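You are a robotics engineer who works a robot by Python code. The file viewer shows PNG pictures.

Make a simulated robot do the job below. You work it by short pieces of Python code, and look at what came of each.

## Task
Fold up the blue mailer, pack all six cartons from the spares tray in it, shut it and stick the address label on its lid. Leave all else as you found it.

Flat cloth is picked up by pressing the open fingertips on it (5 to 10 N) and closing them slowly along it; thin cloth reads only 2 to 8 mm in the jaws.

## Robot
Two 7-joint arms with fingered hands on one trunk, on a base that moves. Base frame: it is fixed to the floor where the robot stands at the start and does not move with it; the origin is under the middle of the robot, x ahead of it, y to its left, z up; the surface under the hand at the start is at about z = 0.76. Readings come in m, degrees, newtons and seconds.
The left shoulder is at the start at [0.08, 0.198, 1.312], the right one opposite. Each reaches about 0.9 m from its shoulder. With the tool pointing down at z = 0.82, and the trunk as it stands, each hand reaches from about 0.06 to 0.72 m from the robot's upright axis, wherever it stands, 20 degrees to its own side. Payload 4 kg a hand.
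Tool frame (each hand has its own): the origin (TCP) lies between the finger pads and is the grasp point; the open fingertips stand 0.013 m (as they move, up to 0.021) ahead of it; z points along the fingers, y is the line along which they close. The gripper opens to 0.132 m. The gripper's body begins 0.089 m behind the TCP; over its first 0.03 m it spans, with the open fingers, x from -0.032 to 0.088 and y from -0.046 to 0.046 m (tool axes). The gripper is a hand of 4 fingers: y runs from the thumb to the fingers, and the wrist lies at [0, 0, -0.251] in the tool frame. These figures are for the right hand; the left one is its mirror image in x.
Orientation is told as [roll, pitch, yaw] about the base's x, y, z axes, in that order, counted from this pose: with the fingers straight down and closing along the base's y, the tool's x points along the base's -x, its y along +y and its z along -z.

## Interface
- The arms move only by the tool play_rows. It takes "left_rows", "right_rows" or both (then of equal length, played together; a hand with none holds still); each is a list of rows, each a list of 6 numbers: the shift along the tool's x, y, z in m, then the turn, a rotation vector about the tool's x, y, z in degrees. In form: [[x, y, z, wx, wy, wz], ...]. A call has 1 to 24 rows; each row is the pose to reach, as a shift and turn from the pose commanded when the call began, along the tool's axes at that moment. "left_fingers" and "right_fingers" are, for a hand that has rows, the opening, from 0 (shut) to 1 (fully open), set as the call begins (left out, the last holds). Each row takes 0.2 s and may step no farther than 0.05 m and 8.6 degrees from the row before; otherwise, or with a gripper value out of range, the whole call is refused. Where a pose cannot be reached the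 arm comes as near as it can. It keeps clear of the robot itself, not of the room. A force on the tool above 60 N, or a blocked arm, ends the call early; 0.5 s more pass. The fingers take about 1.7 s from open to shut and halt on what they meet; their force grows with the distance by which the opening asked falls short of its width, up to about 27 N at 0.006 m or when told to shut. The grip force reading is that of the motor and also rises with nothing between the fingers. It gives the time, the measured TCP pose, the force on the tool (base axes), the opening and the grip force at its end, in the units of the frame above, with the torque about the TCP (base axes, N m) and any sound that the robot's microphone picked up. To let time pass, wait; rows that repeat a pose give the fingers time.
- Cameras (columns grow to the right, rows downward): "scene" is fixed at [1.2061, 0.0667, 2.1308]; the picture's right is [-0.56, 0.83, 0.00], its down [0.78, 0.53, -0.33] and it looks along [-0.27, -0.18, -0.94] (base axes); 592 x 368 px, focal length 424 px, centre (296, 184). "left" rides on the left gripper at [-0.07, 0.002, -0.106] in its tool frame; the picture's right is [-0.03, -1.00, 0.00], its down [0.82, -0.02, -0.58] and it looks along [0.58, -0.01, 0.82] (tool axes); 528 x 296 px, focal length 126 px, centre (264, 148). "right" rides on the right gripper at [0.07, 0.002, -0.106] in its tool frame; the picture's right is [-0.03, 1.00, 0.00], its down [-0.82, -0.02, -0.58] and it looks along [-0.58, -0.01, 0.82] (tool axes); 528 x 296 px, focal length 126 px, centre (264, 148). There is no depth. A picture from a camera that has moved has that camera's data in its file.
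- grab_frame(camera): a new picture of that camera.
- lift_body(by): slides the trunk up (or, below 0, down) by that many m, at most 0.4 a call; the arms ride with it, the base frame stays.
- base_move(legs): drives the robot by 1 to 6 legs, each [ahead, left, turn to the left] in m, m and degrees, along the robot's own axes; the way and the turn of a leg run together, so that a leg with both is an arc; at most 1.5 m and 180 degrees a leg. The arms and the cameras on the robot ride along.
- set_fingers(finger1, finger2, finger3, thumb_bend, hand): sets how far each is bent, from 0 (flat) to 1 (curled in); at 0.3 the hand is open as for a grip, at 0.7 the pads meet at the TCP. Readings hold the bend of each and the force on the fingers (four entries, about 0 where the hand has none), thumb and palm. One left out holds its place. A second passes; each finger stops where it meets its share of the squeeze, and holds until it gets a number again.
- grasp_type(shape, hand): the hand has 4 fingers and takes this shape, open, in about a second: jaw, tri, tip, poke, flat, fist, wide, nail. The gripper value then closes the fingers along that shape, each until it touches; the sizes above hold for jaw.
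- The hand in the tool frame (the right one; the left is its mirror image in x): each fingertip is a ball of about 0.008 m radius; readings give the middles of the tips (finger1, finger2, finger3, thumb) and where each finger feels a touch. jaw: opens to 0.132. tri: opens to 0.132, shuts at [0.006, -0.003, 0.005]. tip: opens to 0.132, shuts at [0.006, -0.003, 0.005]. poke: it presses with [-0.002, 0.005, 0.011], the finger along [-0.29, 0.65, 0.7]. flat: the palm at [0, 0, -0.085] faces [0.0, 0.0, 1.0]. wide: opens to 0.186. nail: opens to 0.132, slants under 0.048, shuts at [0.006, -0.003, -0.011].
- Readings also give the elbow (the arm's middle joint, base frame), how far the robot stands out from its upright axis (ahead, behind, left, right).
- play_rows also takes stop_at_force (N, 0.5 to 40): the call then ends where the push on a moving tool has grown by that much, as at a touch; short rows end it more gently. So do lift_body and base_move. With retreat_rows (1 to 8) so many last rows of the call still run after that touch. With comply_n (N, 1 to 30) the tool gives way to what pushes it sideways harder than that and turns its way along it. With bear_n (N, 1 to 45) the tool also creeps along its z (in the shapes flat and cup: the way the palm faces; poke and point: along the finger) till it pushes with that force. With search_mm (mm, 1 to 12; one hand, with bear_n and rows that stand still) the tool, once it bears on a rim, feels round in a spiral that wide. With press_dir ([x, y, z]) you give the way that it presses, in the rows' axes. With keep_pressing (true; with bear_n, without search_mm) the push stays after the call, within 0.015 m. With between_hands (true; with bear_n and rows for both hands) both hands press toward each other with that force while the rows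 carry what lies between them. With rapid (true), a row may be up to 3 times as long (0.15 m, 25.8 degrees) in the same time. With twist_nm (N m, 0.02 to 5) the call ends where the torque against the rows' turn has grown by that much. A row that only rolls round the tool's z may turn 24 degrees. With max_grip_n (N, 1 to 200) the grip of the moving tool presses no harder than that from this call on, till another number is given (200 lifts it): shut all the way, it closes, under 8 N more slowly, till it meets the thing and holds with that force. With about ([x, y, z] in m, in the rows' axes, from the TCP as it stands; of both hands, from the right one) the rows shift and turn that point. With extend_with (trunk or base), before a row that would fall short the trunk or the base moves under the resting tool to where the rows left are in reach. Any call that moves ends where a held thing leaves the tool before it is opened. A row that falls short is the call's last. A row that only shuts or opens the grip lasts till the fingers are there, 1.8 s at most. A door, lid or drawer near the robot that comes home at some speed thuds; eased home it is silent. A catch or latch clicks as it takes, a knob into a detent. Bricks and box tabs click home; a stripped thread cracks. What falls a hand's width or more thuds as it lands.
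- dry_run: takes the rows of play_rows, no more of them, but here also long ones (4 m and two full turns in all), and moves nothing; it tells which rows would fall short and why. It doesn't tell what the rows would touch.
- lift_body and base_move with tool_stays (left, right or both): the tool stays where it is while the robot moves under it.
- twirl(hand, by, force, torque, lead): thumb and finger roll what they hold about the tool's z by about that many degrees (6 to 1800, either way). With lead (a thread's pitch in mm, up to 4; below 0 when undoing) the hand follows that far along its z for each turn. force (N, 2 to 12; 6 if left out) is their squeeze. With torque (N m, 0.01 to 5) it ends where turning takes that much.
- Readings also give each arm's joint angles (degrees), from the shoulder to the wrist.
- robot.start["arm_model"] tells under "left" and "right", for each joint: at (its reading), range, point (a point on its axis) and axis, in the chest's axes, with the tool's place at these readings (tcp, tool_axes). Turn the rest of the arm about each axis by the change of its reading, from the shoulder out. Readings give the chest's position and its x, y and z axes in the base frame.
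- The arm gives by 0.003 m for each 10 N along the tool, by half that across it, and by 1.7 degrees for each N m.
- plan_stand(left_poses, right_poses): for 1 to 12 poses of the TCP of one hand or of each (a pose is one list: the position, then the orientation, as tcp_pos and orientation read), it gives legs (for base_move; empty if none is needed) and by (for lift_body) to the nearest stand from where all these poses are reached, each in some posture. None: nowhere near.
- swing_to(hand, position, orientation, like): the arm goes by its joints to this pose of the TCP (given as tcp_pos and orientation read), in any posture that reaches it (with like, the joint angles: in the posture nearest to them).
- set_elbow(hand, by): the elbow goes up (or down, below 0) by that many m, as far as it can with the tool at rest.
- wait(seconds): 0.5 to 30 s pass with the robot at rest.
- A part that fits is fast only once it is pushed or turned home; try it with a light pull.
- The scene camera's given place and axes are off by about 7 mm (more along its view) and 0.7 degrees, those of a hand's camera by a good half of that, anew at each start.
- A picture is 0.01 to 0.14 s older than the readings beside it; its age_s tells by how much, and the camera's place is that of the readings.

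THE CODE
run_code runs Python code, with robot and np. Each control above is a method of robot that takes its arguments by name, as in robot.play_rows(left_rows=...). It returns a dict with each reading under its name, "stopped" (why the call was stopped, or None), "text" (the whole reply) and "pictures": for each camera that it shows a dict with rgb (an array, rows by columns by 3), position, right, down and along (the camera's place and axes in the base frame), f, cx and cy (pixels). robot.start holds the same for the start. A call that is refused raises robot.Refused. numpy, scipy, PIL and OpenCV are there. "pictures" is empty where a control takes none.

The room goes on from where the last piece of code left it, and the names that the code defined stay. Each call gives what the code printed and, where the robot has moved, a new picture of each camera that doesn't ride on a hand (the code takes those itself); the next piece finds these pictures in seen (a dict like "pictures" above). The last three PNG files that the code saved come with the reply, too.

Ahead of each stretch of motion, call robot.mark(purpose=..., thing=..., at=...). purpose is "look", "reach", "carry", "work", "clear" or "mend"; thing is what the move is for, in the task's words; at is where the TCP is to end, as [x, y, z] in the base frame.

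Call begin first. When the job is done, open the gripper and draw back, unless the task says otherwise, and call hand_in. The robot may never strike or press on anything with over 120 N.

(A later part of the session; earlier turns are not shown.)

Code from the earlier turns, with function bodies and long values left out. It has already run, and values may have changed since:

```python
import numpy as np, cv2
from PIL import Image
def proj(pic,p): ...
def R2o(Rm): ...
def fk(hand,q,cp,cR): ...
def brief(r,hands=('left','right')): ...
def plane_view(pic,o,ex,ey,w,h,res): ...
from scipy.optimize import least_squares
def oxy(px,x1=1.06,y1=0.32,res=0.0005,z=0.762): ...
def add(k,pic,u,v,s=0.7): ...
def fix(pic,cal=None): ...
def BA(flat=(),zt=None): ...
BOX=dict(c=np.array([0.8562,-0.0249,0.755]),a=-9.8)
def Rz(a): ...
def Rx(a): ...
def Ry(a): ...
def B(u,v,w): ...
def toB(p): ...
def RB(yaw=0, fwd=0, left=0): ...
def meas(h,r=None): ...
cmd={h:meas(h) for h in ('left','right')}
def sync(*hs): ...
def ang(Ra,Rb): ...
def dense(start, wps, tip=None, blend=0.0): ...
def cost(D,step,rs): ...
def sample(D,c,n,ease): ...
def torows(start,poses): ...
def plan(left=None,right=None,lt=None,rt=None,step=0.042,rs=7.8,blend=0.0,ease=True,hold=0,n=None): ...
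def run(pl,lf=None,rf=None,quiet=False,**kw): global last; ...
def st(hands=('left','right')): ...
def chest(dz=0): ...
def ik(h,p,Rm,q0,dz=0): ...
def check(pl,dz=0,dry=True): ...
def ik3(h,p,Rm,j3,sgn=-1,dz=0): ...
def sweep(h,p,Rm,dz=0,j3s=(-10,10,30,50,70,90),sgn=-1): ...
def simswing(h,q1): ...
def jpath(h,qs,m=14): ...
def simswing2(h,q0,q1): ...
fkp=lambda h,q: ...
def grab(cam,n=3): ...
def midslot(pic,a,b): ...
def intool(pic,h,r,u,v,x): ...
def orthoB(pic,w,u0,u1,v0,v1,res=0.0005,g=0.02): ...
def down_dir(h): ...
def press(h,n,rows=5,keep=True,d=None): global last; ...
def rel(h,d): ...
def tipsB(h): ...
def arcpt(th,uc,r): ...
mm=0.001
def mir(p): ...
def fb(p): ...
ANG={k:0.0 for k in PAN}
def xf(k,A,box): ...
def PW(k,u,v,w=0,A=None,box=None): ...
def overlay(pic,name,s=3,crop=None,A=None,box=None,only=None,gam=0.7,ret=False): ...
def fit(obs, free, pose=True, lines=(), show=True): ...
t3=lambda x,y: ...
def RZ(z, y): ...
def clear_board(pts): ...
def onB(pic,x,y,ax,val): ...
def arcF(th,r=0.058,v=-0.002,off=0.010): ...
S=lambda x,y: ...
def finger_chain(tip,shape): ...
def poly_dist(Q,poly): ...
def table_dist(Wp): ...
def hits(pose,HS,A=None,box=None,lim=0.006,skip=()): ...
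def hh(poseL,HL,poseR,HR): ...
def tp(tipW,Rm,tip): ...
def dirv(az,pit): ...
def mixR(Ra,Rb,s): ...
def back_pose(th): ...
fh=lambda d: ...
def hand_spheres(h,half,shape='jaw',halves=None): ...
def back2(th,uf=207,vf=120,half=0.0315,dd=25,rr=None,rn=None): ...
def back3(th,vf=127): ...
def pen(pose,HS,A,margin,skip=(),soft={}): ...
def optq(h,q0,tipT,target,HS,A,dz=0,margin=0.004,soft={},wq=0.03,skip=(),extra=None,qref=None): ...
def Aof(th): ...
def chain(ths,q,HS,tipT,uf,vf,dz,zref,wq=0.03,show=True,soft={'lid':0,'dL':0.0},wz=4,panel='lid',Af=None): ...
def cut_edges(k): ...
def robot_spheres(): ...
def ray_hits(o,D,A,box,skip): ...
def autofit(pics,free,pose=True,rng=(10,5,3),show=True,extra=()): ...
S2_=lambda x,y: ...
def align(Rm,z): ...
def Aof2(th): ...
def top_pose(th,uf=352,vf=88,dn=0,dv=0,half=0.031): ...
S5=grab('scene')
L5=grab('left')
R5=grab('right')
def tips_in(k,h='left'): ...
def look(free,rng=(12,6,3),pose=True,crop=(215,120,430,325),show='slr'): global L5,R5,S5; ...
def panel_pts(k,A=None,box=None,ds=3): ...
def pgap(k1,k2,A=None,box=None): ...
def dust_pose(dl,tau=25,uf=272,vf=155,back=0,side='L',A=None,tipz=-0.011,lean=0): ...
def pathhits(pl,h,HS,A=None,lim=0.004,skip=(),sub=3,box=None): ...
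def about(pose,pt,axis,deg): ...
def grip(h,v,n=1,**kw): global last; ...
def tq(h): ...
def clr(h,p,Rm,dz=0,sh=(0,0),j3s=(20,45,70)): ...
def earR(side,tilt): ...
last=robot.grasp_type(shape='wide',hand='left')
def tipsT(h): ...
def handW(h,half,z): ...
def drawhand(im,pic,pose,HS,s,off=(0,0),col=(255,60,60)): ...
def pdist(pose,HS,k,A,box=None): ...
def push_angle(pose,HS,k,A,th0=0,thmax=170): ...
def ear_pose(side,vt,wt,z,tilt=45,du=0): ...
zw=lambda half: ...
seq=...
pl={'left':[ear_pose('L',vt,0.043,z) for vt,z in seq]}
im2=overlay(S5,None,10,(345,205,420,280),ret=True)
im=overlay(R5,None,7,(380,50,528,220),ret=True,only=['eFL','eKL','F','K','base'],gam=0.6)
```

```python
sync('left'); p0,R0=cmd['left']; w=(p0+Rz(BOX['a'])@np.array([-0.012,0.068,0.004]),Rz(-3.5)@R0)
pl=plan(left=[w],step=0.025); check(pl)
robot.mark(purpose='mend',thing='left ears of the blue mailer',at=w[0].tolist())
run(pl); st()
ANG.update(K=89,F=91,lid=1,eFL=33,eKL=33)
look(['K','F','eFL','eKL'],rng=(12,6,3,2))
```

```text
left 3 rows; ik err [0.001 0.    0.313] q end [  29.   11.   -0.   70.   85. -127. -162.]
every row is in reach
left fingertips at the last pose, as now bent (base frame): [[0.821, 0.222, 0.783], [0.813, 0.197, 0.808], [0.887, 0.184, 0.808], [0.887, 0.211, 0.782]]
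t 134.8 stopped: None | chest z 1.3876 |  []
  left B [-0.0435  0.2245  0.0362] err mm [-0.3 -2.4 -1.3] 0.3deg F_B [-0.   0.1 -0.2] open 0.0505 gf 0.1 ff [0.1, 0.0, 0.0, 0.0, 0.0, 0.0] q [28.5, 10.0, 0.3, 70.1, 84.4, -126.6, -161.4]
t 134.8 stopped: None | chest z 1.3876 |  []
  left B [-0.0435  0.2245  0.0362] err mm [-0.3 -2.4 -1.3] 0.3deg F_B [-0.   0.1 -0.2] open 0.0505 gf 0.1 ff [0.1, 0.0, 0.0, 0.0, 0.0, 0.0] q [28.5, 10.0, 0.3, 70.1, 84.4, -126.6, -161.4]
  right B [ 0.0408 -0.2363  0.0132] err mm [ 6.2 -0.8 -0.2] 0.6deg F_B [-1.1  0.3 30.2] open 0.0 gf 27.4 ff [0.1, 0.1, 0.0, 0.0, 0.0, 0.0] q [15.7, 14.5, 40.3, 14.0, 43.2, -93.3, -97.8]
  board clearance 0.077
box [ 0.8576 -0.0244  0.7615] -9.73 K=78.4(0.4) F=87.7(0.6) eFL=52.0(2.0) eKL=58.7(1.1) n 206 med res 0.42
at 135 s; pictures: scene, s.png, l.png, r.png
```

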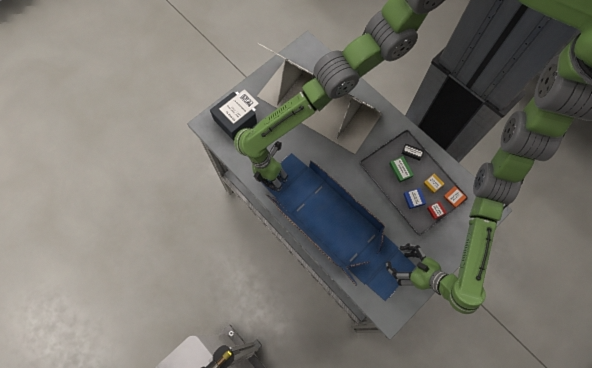

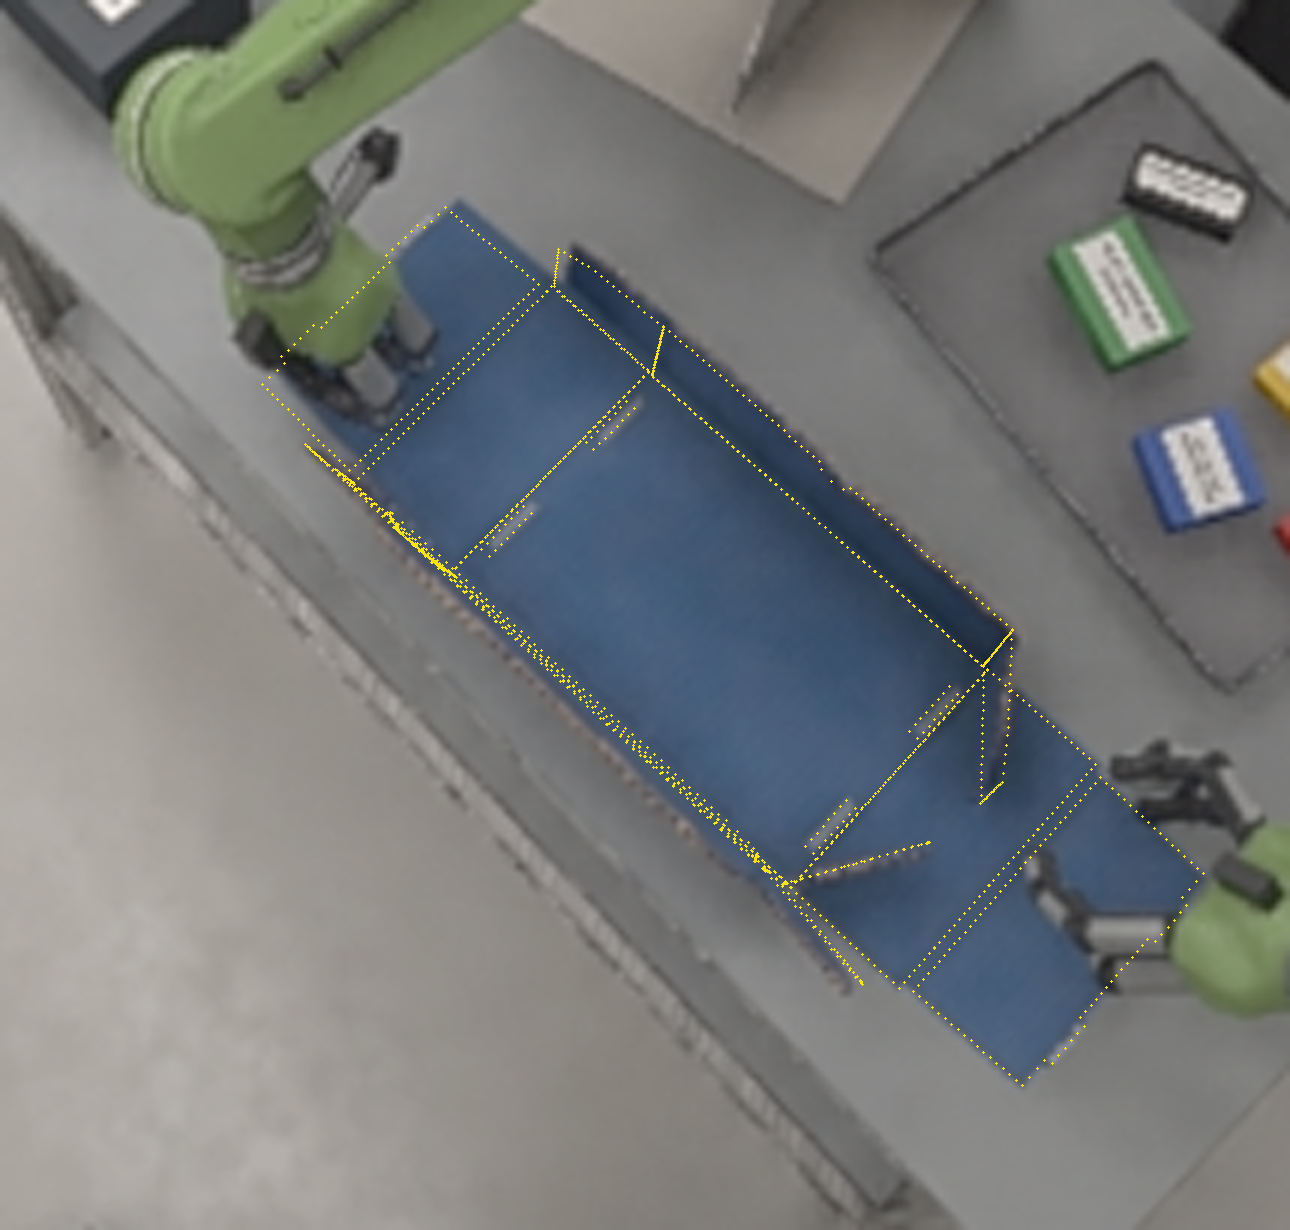

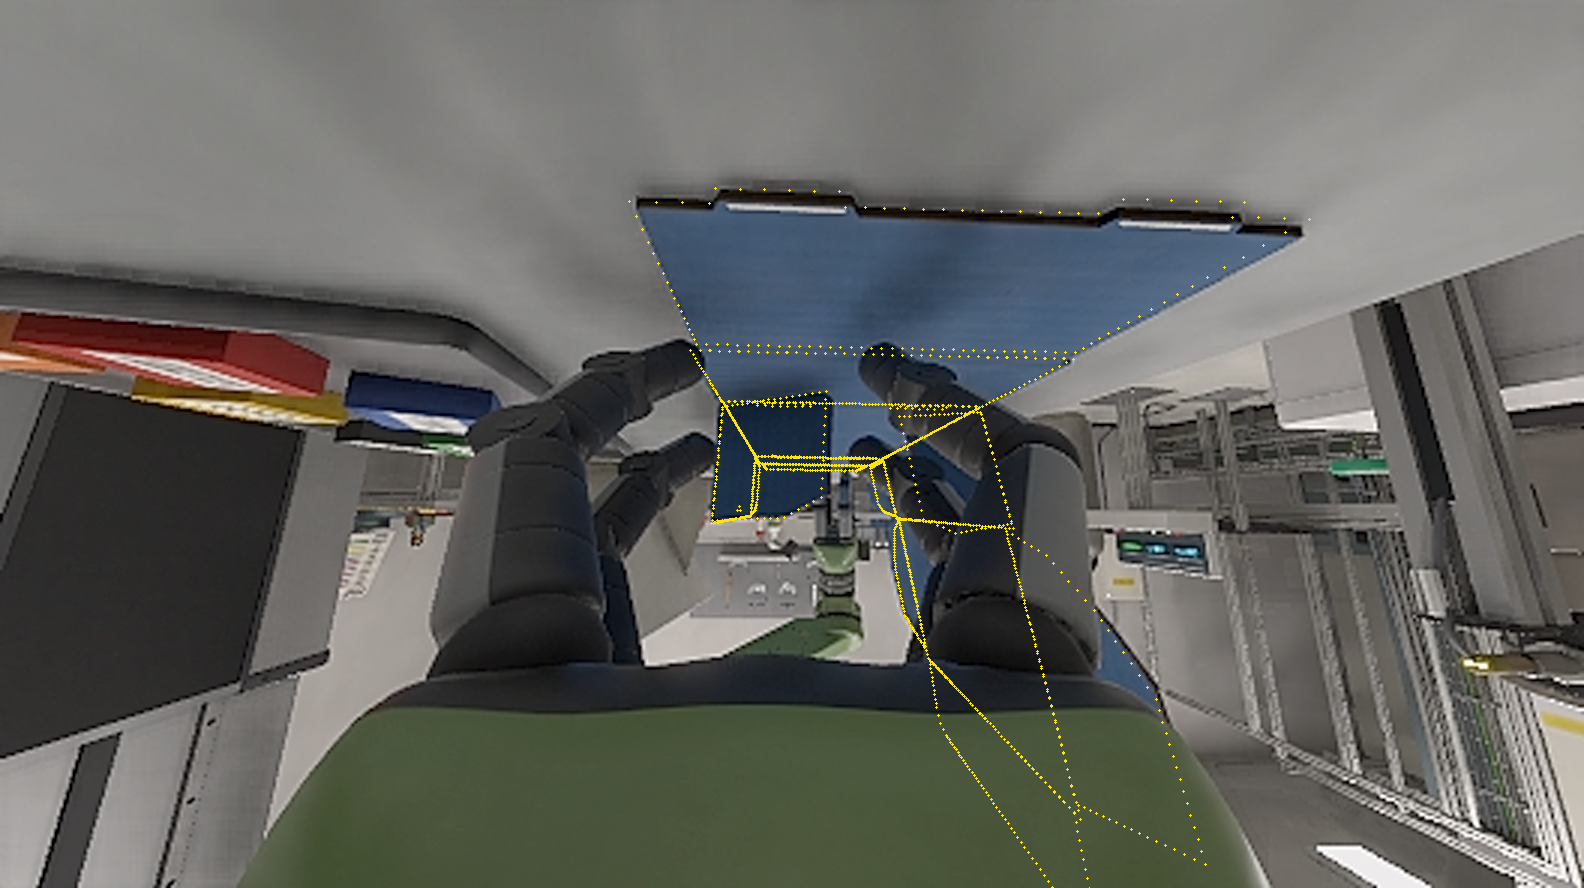

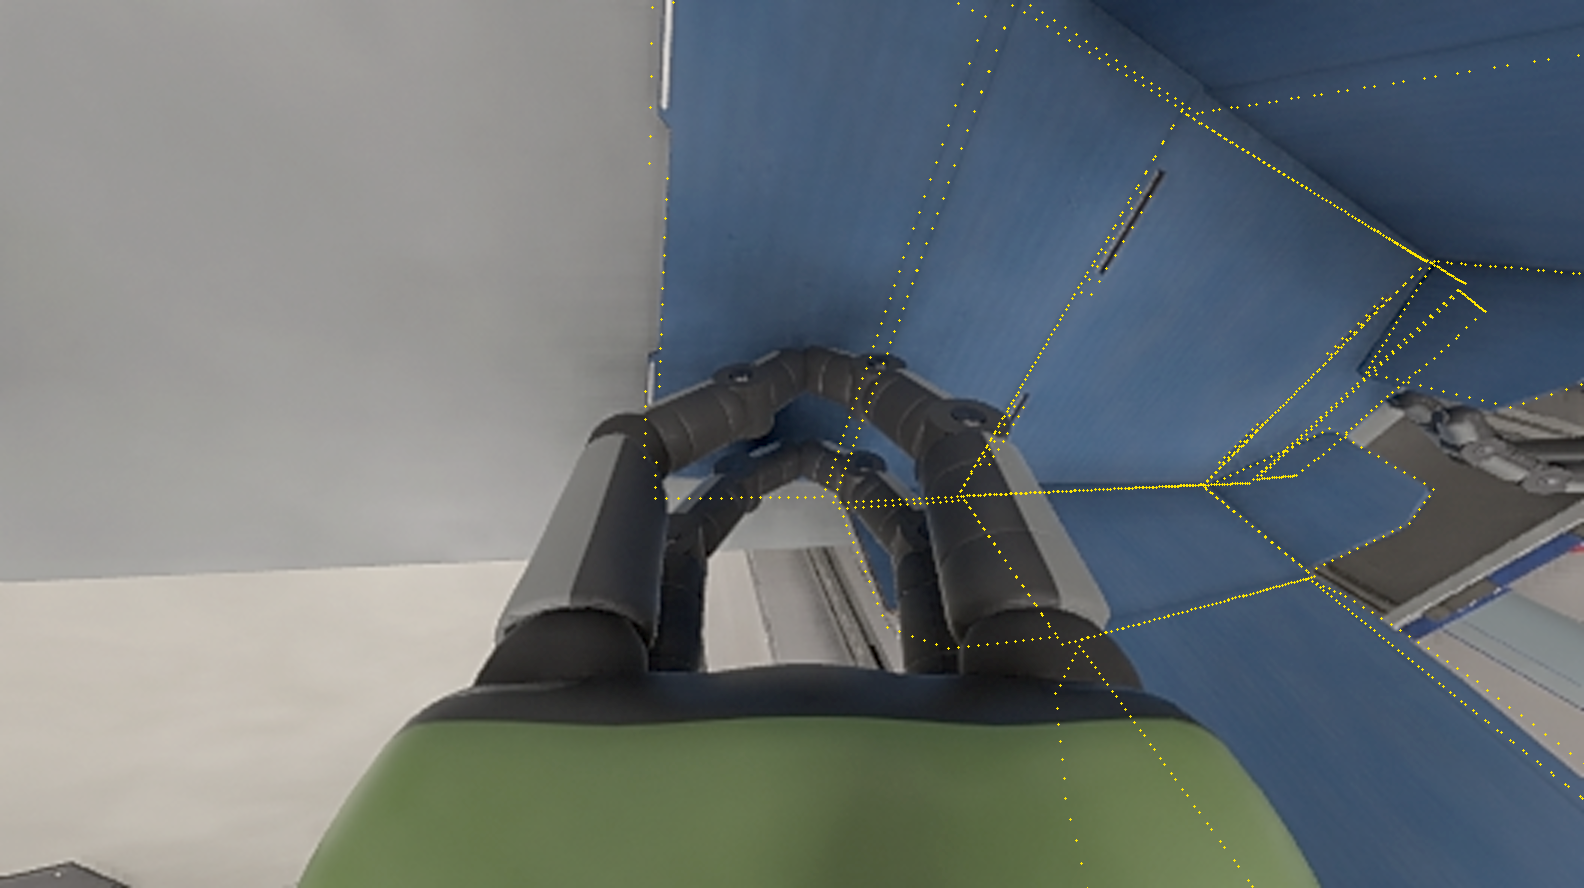

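```python
def mfit(obs,free,pose=True,show=True,wprior=0.02):
    A_in=dict(ANG); b_in=dict(BOX)
    def un(x):
        A=dict(A_in); A.update(zip(free,x[3:])); return A,dict(c=b_in['c']+np.r_[x[:2]*mm,0],a=b_in['a']+x[2])
    def res(x):
        A,bx=un(x); r=[]
        for pic,px,k,u,v in obs:
            Pw=PW(k,u,v,0,A,bx); sig=np.hypot(0.5,pic['f']*0.0012/((Pw-pic['position'])@pic['along'])); r.append((proj(pic,Pw)-px)/sig)
        return np.array(r)
    s=least_squares(lambda x:np.r_[res(x).ravel(),x[:3]*(0.01 if pose else 100),(x[3:]-[A_in[k] for k in free])*wprior],np.r_[0,0,0,[ANG[k] for k in free]],loss='soft_l1')
    A,bx=un(s.x); ANG.update({k:float(v) for k,v in A.items()}); BOX.update(bx)
    if show: print('box',BOX['c'],round(BOX['a'],2),{k:round(ANG[k],1) for k in free},np.linalg.norm(res(s.x),axis=1).round(1))
sp=lambda x,y:np.array([215+x/6,120+y/6]); hp3=lambda x,y:np.array([x/3,y/3])
obs=[(S5,sp(459,200),'CR',-75.5,-281),(S5,sp(1023,1085),'CL',75.5,281),(S5,sp(1203,876),'CL',-75.5,281),(S5,sp(1016,633),'F',-156.5,123),(S5,sp(574,245),'eFR',-139,-200),(S5,sp(566,282),'eFR',-85.5,-200),
(S5,sp(848,992),'dL',288,181),(S5,sp(306,447),'dR',288,-181),(L5,hp3(637,206),'CL',-75.5,281),(L5,hp3(1301,236),'CL',75.5,281),
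(R5,hp3(1161,172),'base',-60,-120),(R5,hp3(1102,273),'base',-26,-120),(R5,hp3(1027,395),'base',26,-120),(R5,hp3(1316,568),'K',158,123),
(R5,hp3(1432,490),'eKL',139,200),(R5,hp3(1346,440),'eKL',85.5,200),(R5,hp3(1359,368),'eFL',-85.5,200),(L5,hp3(831,392),'eFL',-85.5,200),(L5,hp3(832,493),'eFL',-139,200),(S5,sp(930,852),'eKL',139,200)]
mfit(obs,['K','F','lid','dL','eFL','eKL'])
overlay(S5,'s.png',6,(215,120,430,325)); overlay(R5,'r.png')
```

```text
box [ 0.8528 -0.0234  0.7615] -10.78 {'K': 77.4, 'F': 89.6, 'lid': -1.3, 'dL': -6.8, 'eFL': 56.3, 'eKL': 54.6} [0.5 0.6 0.6 0.3 1.4 0.8 0.  1.3 2.4 2.4 0.3 1.  0.5 3.1 0.9 7.6 2.2 1.1 1.5 0.8]
at 135 s; pictures: s.png, r.png
```

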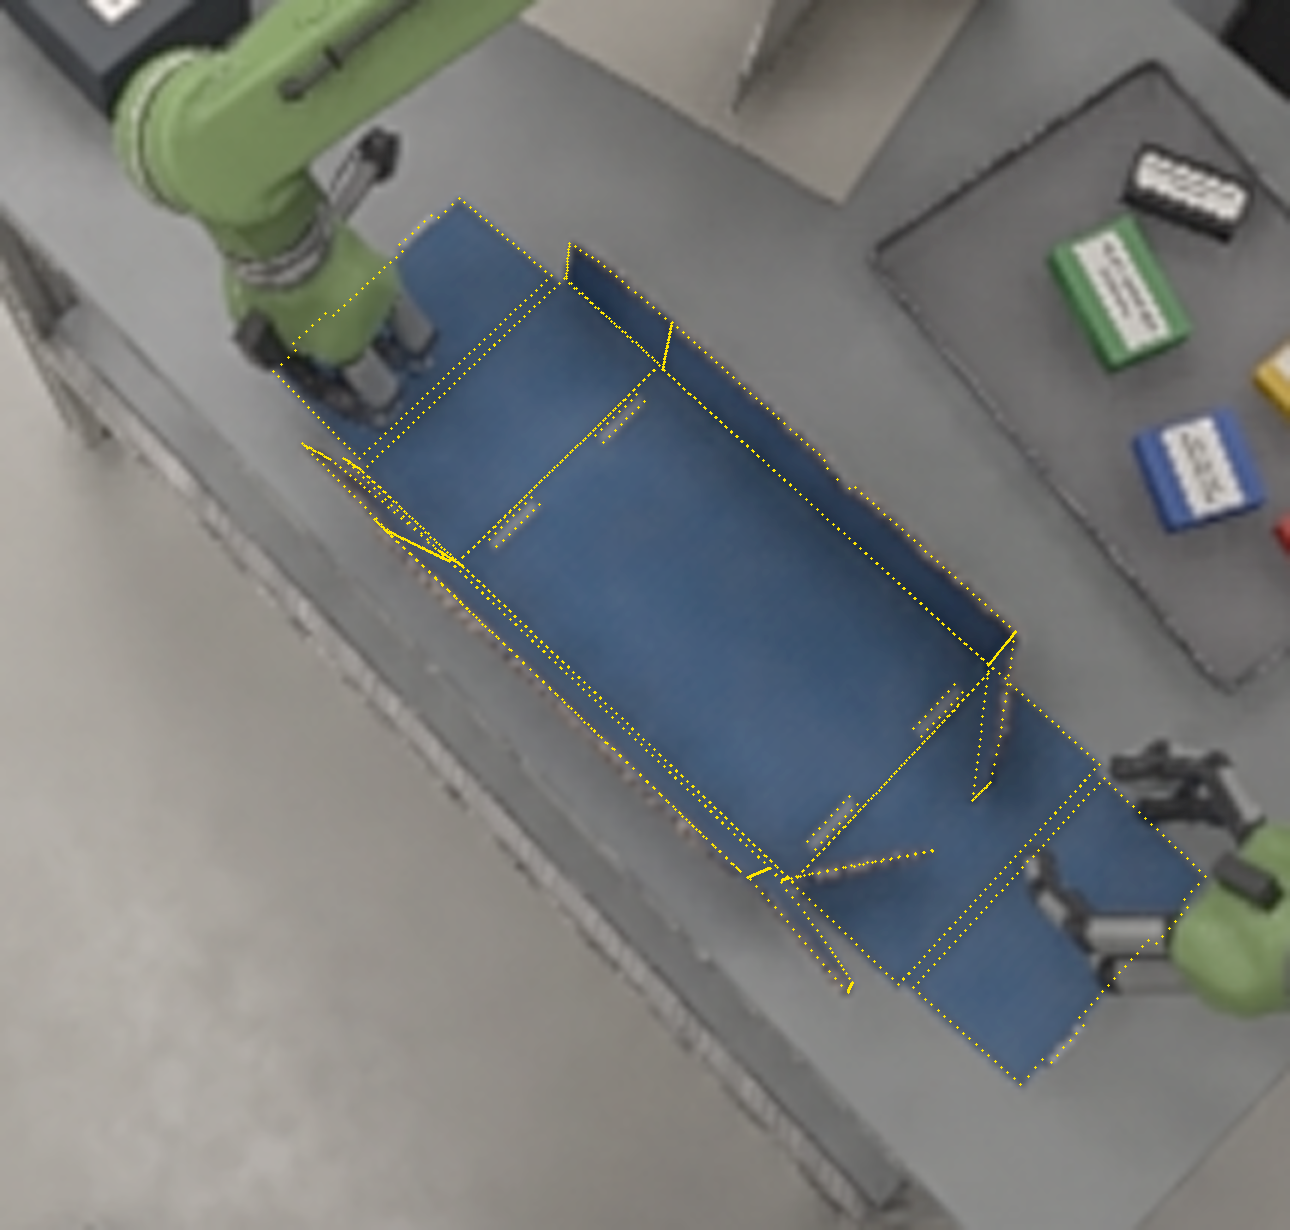

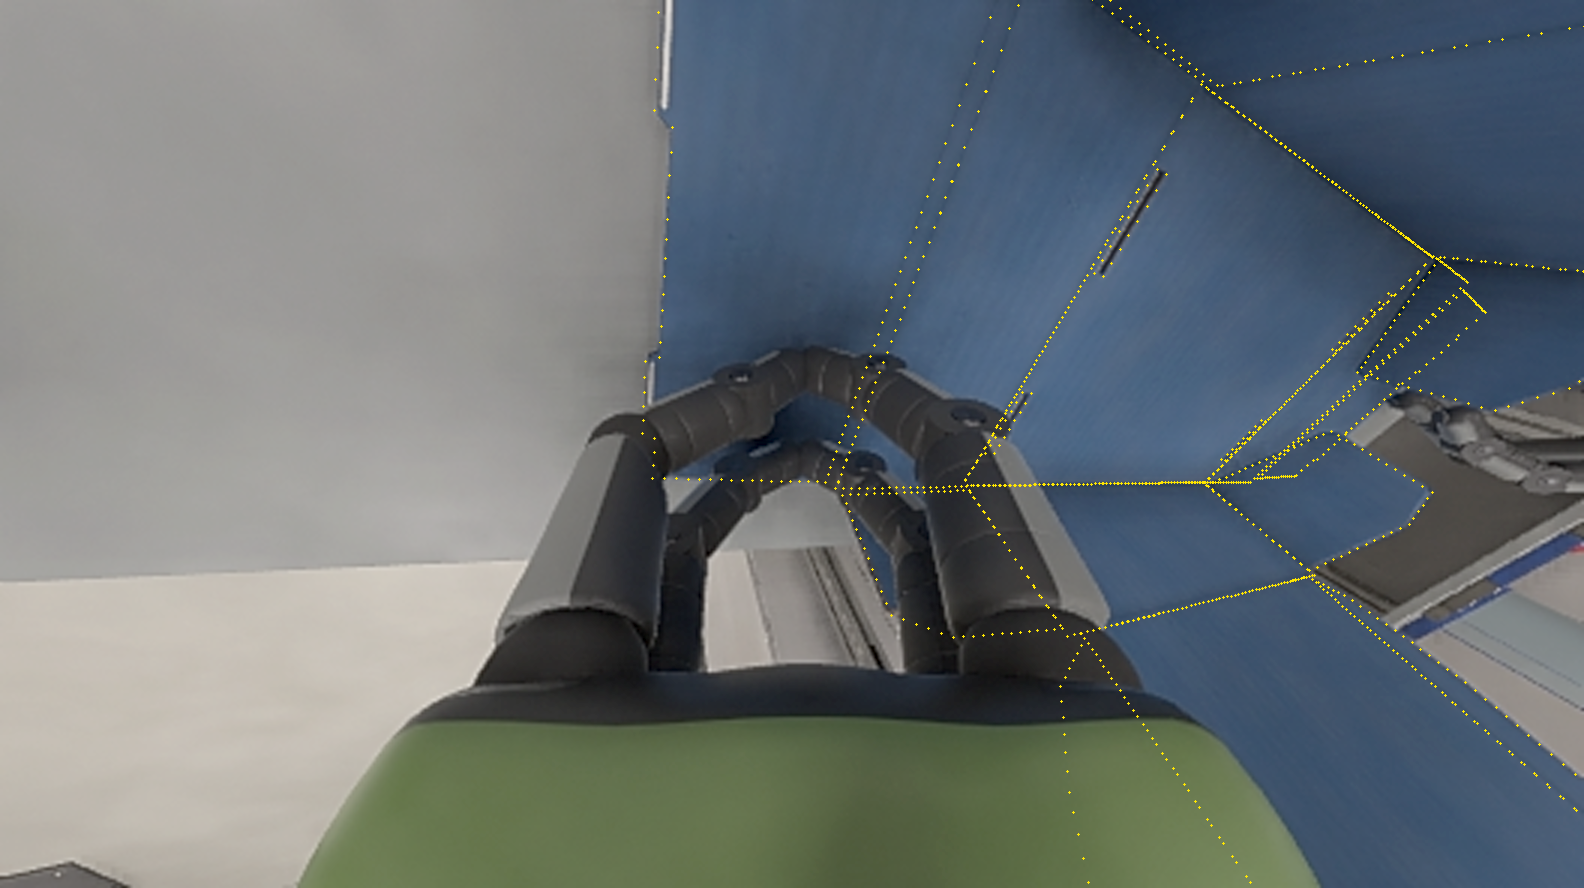

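```python
def ear_arc(key,ths,Rm,tipT,r=58,h=43,A=None,Ks=None):
    s=1 if key[-1]=='L' else -1; f=-1 if key[1]=='F' else 1; out=[]; rs=np.broadcast_to(r,len(ths))
    for i,th in enumerate(ths):
        A1=dict(A or ANG); A1[key]=th
        if Ks is not None: A1[key[1]]=Ks[i]
        R_=Rm(th) if callable(Rm) else Rm
        out.append((tp(PW(key,f*(81.5+h),s*(123+rs[i]),-10.5,A1),R_,tipT),A1))
    return out
def sim_ear(key,seq,HS,th0):
    th=th0
    for ps,A1 in seq:
        th,c=push_angle(ps,HS,key,A1,max(th0,int(A1[key])-8))
        print(round(A1[key]),'->',th,c and (str(c[0]),c[1].tolist()),(toB(ps[0])*1000).round(0),fh(hits(ps,HS,dict(A1,**{key:th}),lim=0.008,skip=(key,))))
Re=earR('L',45); print((Re.T@Rz(BOX['a'])).round(2))
half=0.045; HS=handW('left',half,0.005)
seq=ear_arc('eFL',[44,56,70,85,100,112,122],Re,[0.018,-half,0.005],r=[56,56,56,57,59,61,62]); sim_ear('eFL',seq,HS,56)
print(); half=0.031; HS2=handW('left',half,0.005); A2=dict(ANG,eFL=80)
seq2=ear_arc('eKL',[42,55,70,85,100,112,122,131],Re,[0.018,-half,0.005],r=[56,56,56,56,56,57,59,62],A=A2,Ks=[77.4,77.4,80,83,85,85,85,85]); sim_ear('eKL',seq2,HS2,54)
```

```text
[[ 0.   -0.71  0.71]
 [-1.    0.    0.  ]
 [ 0.   -0.71 -0.71]]
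44 -> 56 None [-95. 187.  34.] {}
56 -> 57 ('f3.tip', [-125.0, 179.0, -11.0]) [-86. 179.  34.] {}
70 -> 71 ('f3.tip', [-125.0, 179.0, -11.0]) [-78. 168.  34.] {}
85 -> 86 ('f3.tip', [-124.0, 180.0, -10.0]) [-71. 155.  34.] {}
100 -> 101 ('f3.tip', [-125.0, 182.0, -10.0]) [-67. 139.  34.] {}
112 -> 113 ('f3.tip', [-125.0, 184.0, -11.0]) [-66. 126.  34.] {}
122 -> 123 ('f3.tip', [-125.0, 185.0, -10.0]) [-69. 115.  34.] {}

42 -> 54 None [ 31. 188.  39.] {}
55 -> 56 ('f3.tip', [124.0, 179.0, -11.0]) [ 21. 180.  41.] {}
70 -> 71 ('f3.tip', [124.0, 179.0, -10.0]) [ 10. 168.  42.] {'eFL/f2.tip': 7.1}
85 -> 86 ('f3.tip', [124.0, 179.0, -11.0]) [  1. 155.  40.] {'eFL/f2.d': 2.3, 'eFL/f2.tip': -4.9}
100 -> 101 ('f3.tip', [124.0, 179.0, -10.0]) [ -3. 140.  39.] {'eFL/f1.tip': 6.3, 'eFL/f2.m': -4.3, 'eFL/f2.d': -9.3, 'eFL/f2.tip': -5.1}
112 -> 113 ('f3.tip', [124.0, 180.0, -10.0]) [ -2. 128.  39.] {'eFL/f1.d': 1.5, 'eFL/f1.tip': -5.8, 'eFL/f2.m': -11.0, 'eFL/f2.d': -1.5, 'eFL/f2.tip': 7.0}
122 -> 123 ('f3.tip', [124.0, 182.0, -10.0]) [ -1. 117.  38.] {'eFL/f1.m': -2.1, 'eFL/f1.d': -9.3, 'eFL/f1.tip': -7.3, 'eFL/f2.p': 2.5, 'eFL/f2.m': -7.6}
131 -> 132 ('f3.tip', [124.0, 185.0, -11.0]) [  1. 107.  38.] {'eFL/f1.m': -9.5, 'eFL/f1.d': -5.3, 'eFL/f1.tip': 3.3, 'eFL/f2.p': 0.3, 'eFL/f2.m': -1.3}
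at 135 s; pictures: none, as the robot has not moved
```

```python
sync('left'); W=[s[0] for s in seq]
pl=plan(left=W,step=0.02,blend=0.006); check(pl); print(pathhits(pl,'left',HS,lim=0.004,skip=('eFL',)))
robot.mark(purpose='work',thing='front left ear of the blue mailer',at=W[-1][0].tolist())
run(pl,lf=0.4); print(tipsT('left'))
ANG['eFL']=122; look(None)
```

```text
left 9 rows; ik err [0.001 0.    0.3  ] q end [  13.   -1.    1.   82.   81. -114. -157.]
every row is in reach
left fingertips at the last pose, as now bent (base frame): [[0.777, 0.118, 0.78], [0.772, 0.093, 0.805], [0.838, 0.08, 0.806], [0.842, 0.106, 0.779]]
{}
t 136.8 stopped: None | chest z 1.3876 |  []
  left B [-0.0681  0.1158  0.0346] err mm [0.6 0.5 0.4] 0.6deg F_B [ 0.1  0.6 -0.9] open 0.0746 gf 0.1 ff [0.0, 0.0, 0.7, 0.1, 0.1, 0.1] q [13.3, -2.1, 2.1, 82.1, 80.8, -113.4, -157.2]
[[-0.0178  0.0445  0.0055]
 [ 0.0177  0.0455  0.0049]
 [ 0.0178 -0.0466  0.0063]
 [-0.0186 -0.0456  0.0048]]
at 137 s; pictures: scene, s.png, l.png, r.png
```

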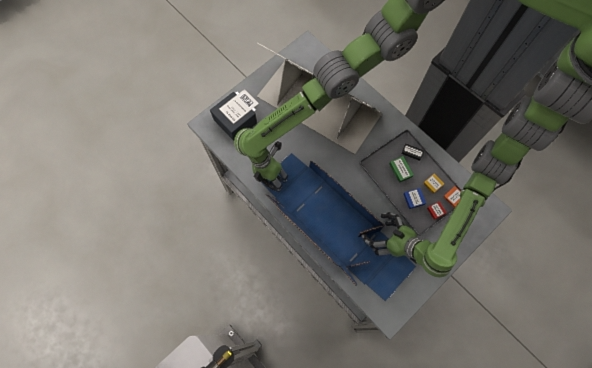

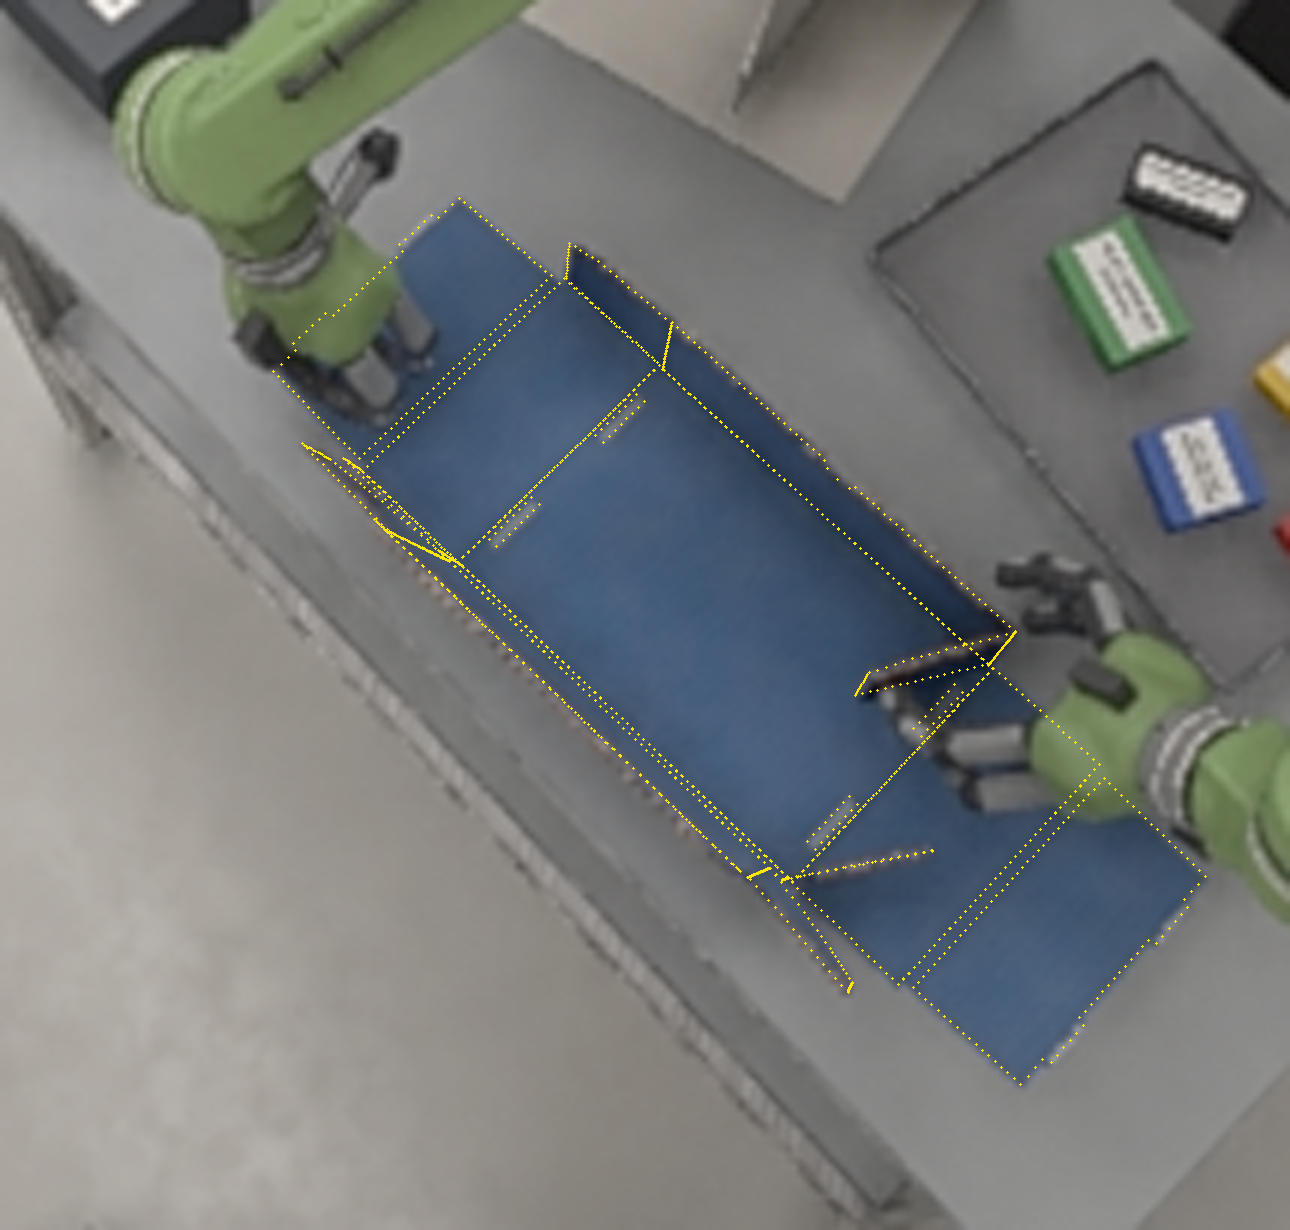

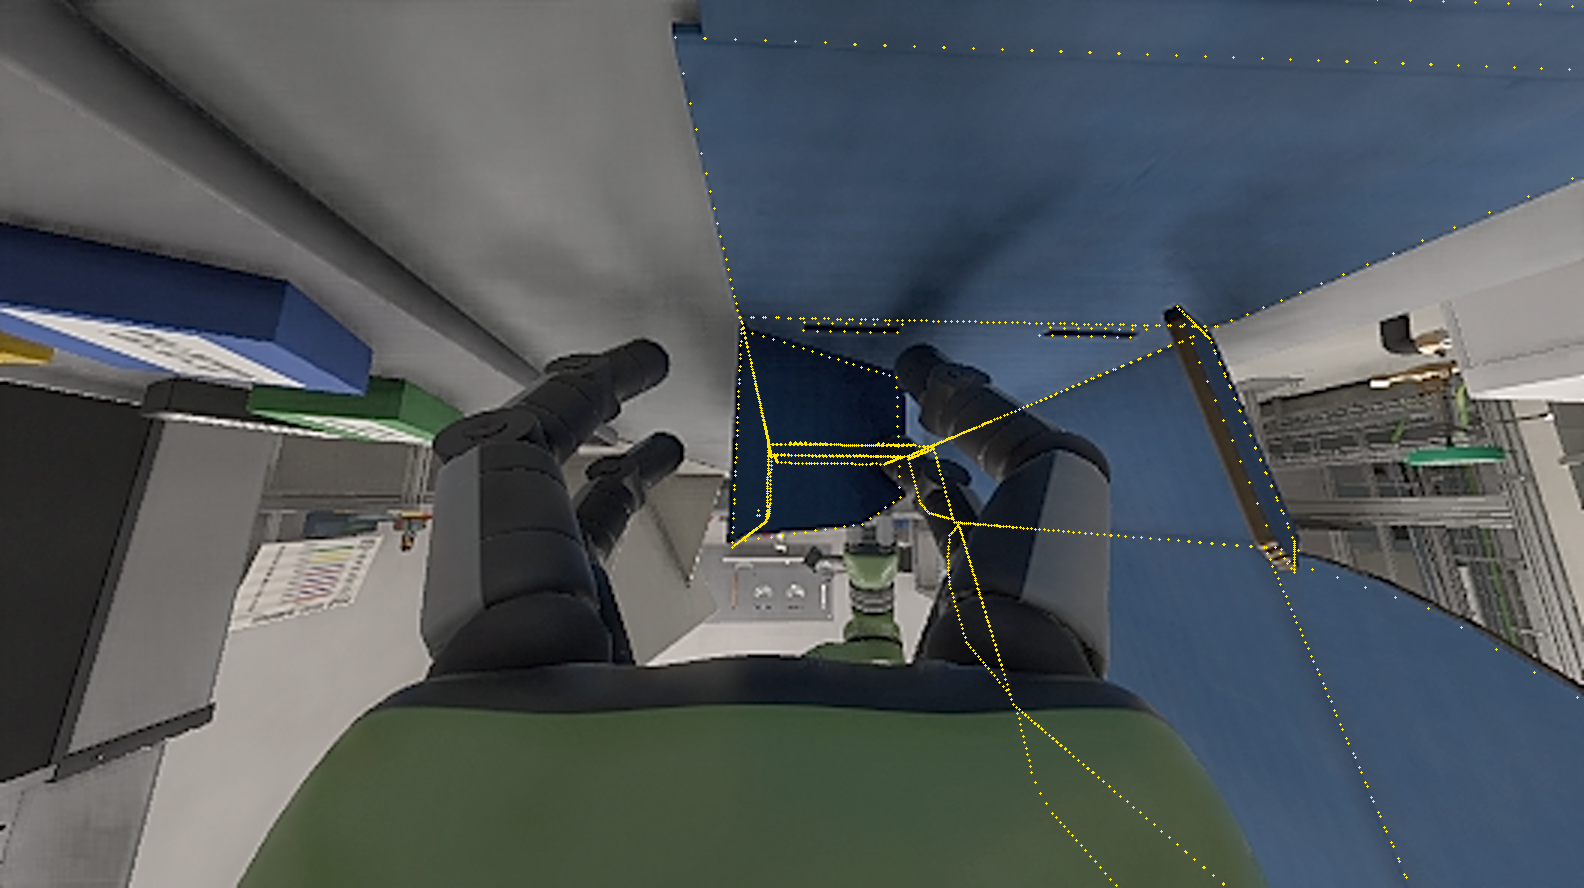

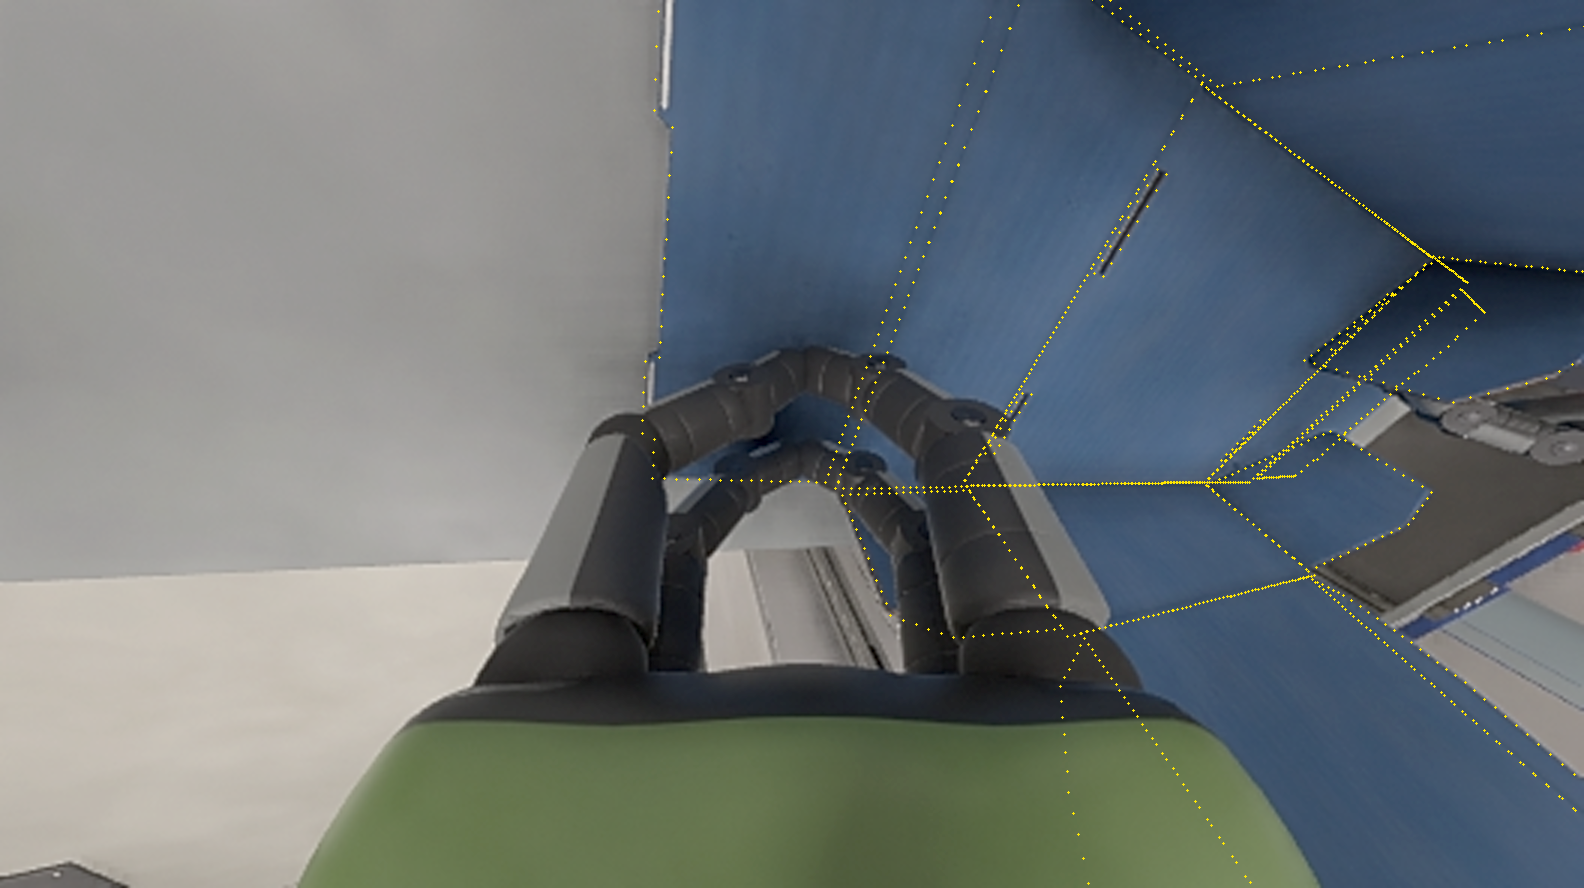

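```python
W=[s[0] for s in seq[::-1][1:5]]+[(B(-0.05,0.21,0.036),Re),(B(0.03,0.212,0.039),Re),seq2[0][0]]
pl=plan(left=W,step=0.03,blend=0.01); check(pl); print(pathhits(pl,'left',HS2,A=dict(ANG,eFL=80),lim=0.008,skip=('eFL',)),pathhits(pl,'left',HS,A=dict(ANG,eFL=80),lim=0.008,skip=('eFL',)))
robot.mark(purpose='reach',thing='back left ear of the blue mailer',at=W[-1][0].tolist())
n=4; run({'left':pl['left'][:n]},quiet=True); run({'left':pl['left'][n:]},lf=0.25); print(tipsT('left'))
ANG['eFL']=80; look(['eFL'],pose=False,rng=(8,4,2),show='sr')
```

```text
left 8 rows; ik err [0.003 0.001 0.301] q end [  20.   23.   -3.   55.   79. -113. -166.]
every row is in reach
left fingertips at the last pose, as now bent (base frame): [[0.877, 0.173, 0.785], [0.872, 0.148, 0.811], [0.961, 0.13, 0.81], [0.965, 0.157, 0.785]]
{'F/f2.tip': (5.0, 0)} {}
t 139.5 stopped: None | chest z 1.3876 |  []
  left B [0.0321 0.1859 0.04  ] err mm [ 1.2 -2.   0.8] 0.5deg F_B [-0.1  0.3 -0.6] open 0.0454 gf 0.0 ff [0.0, 0.0, 0.0, 0.1, 0.0, 0.0] q [19.5, 21.9, -1.6, 56.1, 79.4, -113.5, -165.5]
[[-0.0181  0.0299  0.0049]
 [ 0.018   0.0294  0.0054]
 [ 0.0178 -0.0297  0.0046]
 [-0.019  -0.031   0.0045]]
box [ 0.8528 -0.0234  0.7615] -10.78 eFL=74.0(1.9) n 145 med res 0.17
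at 139 s; pictures: scene, s.png, r.png
```

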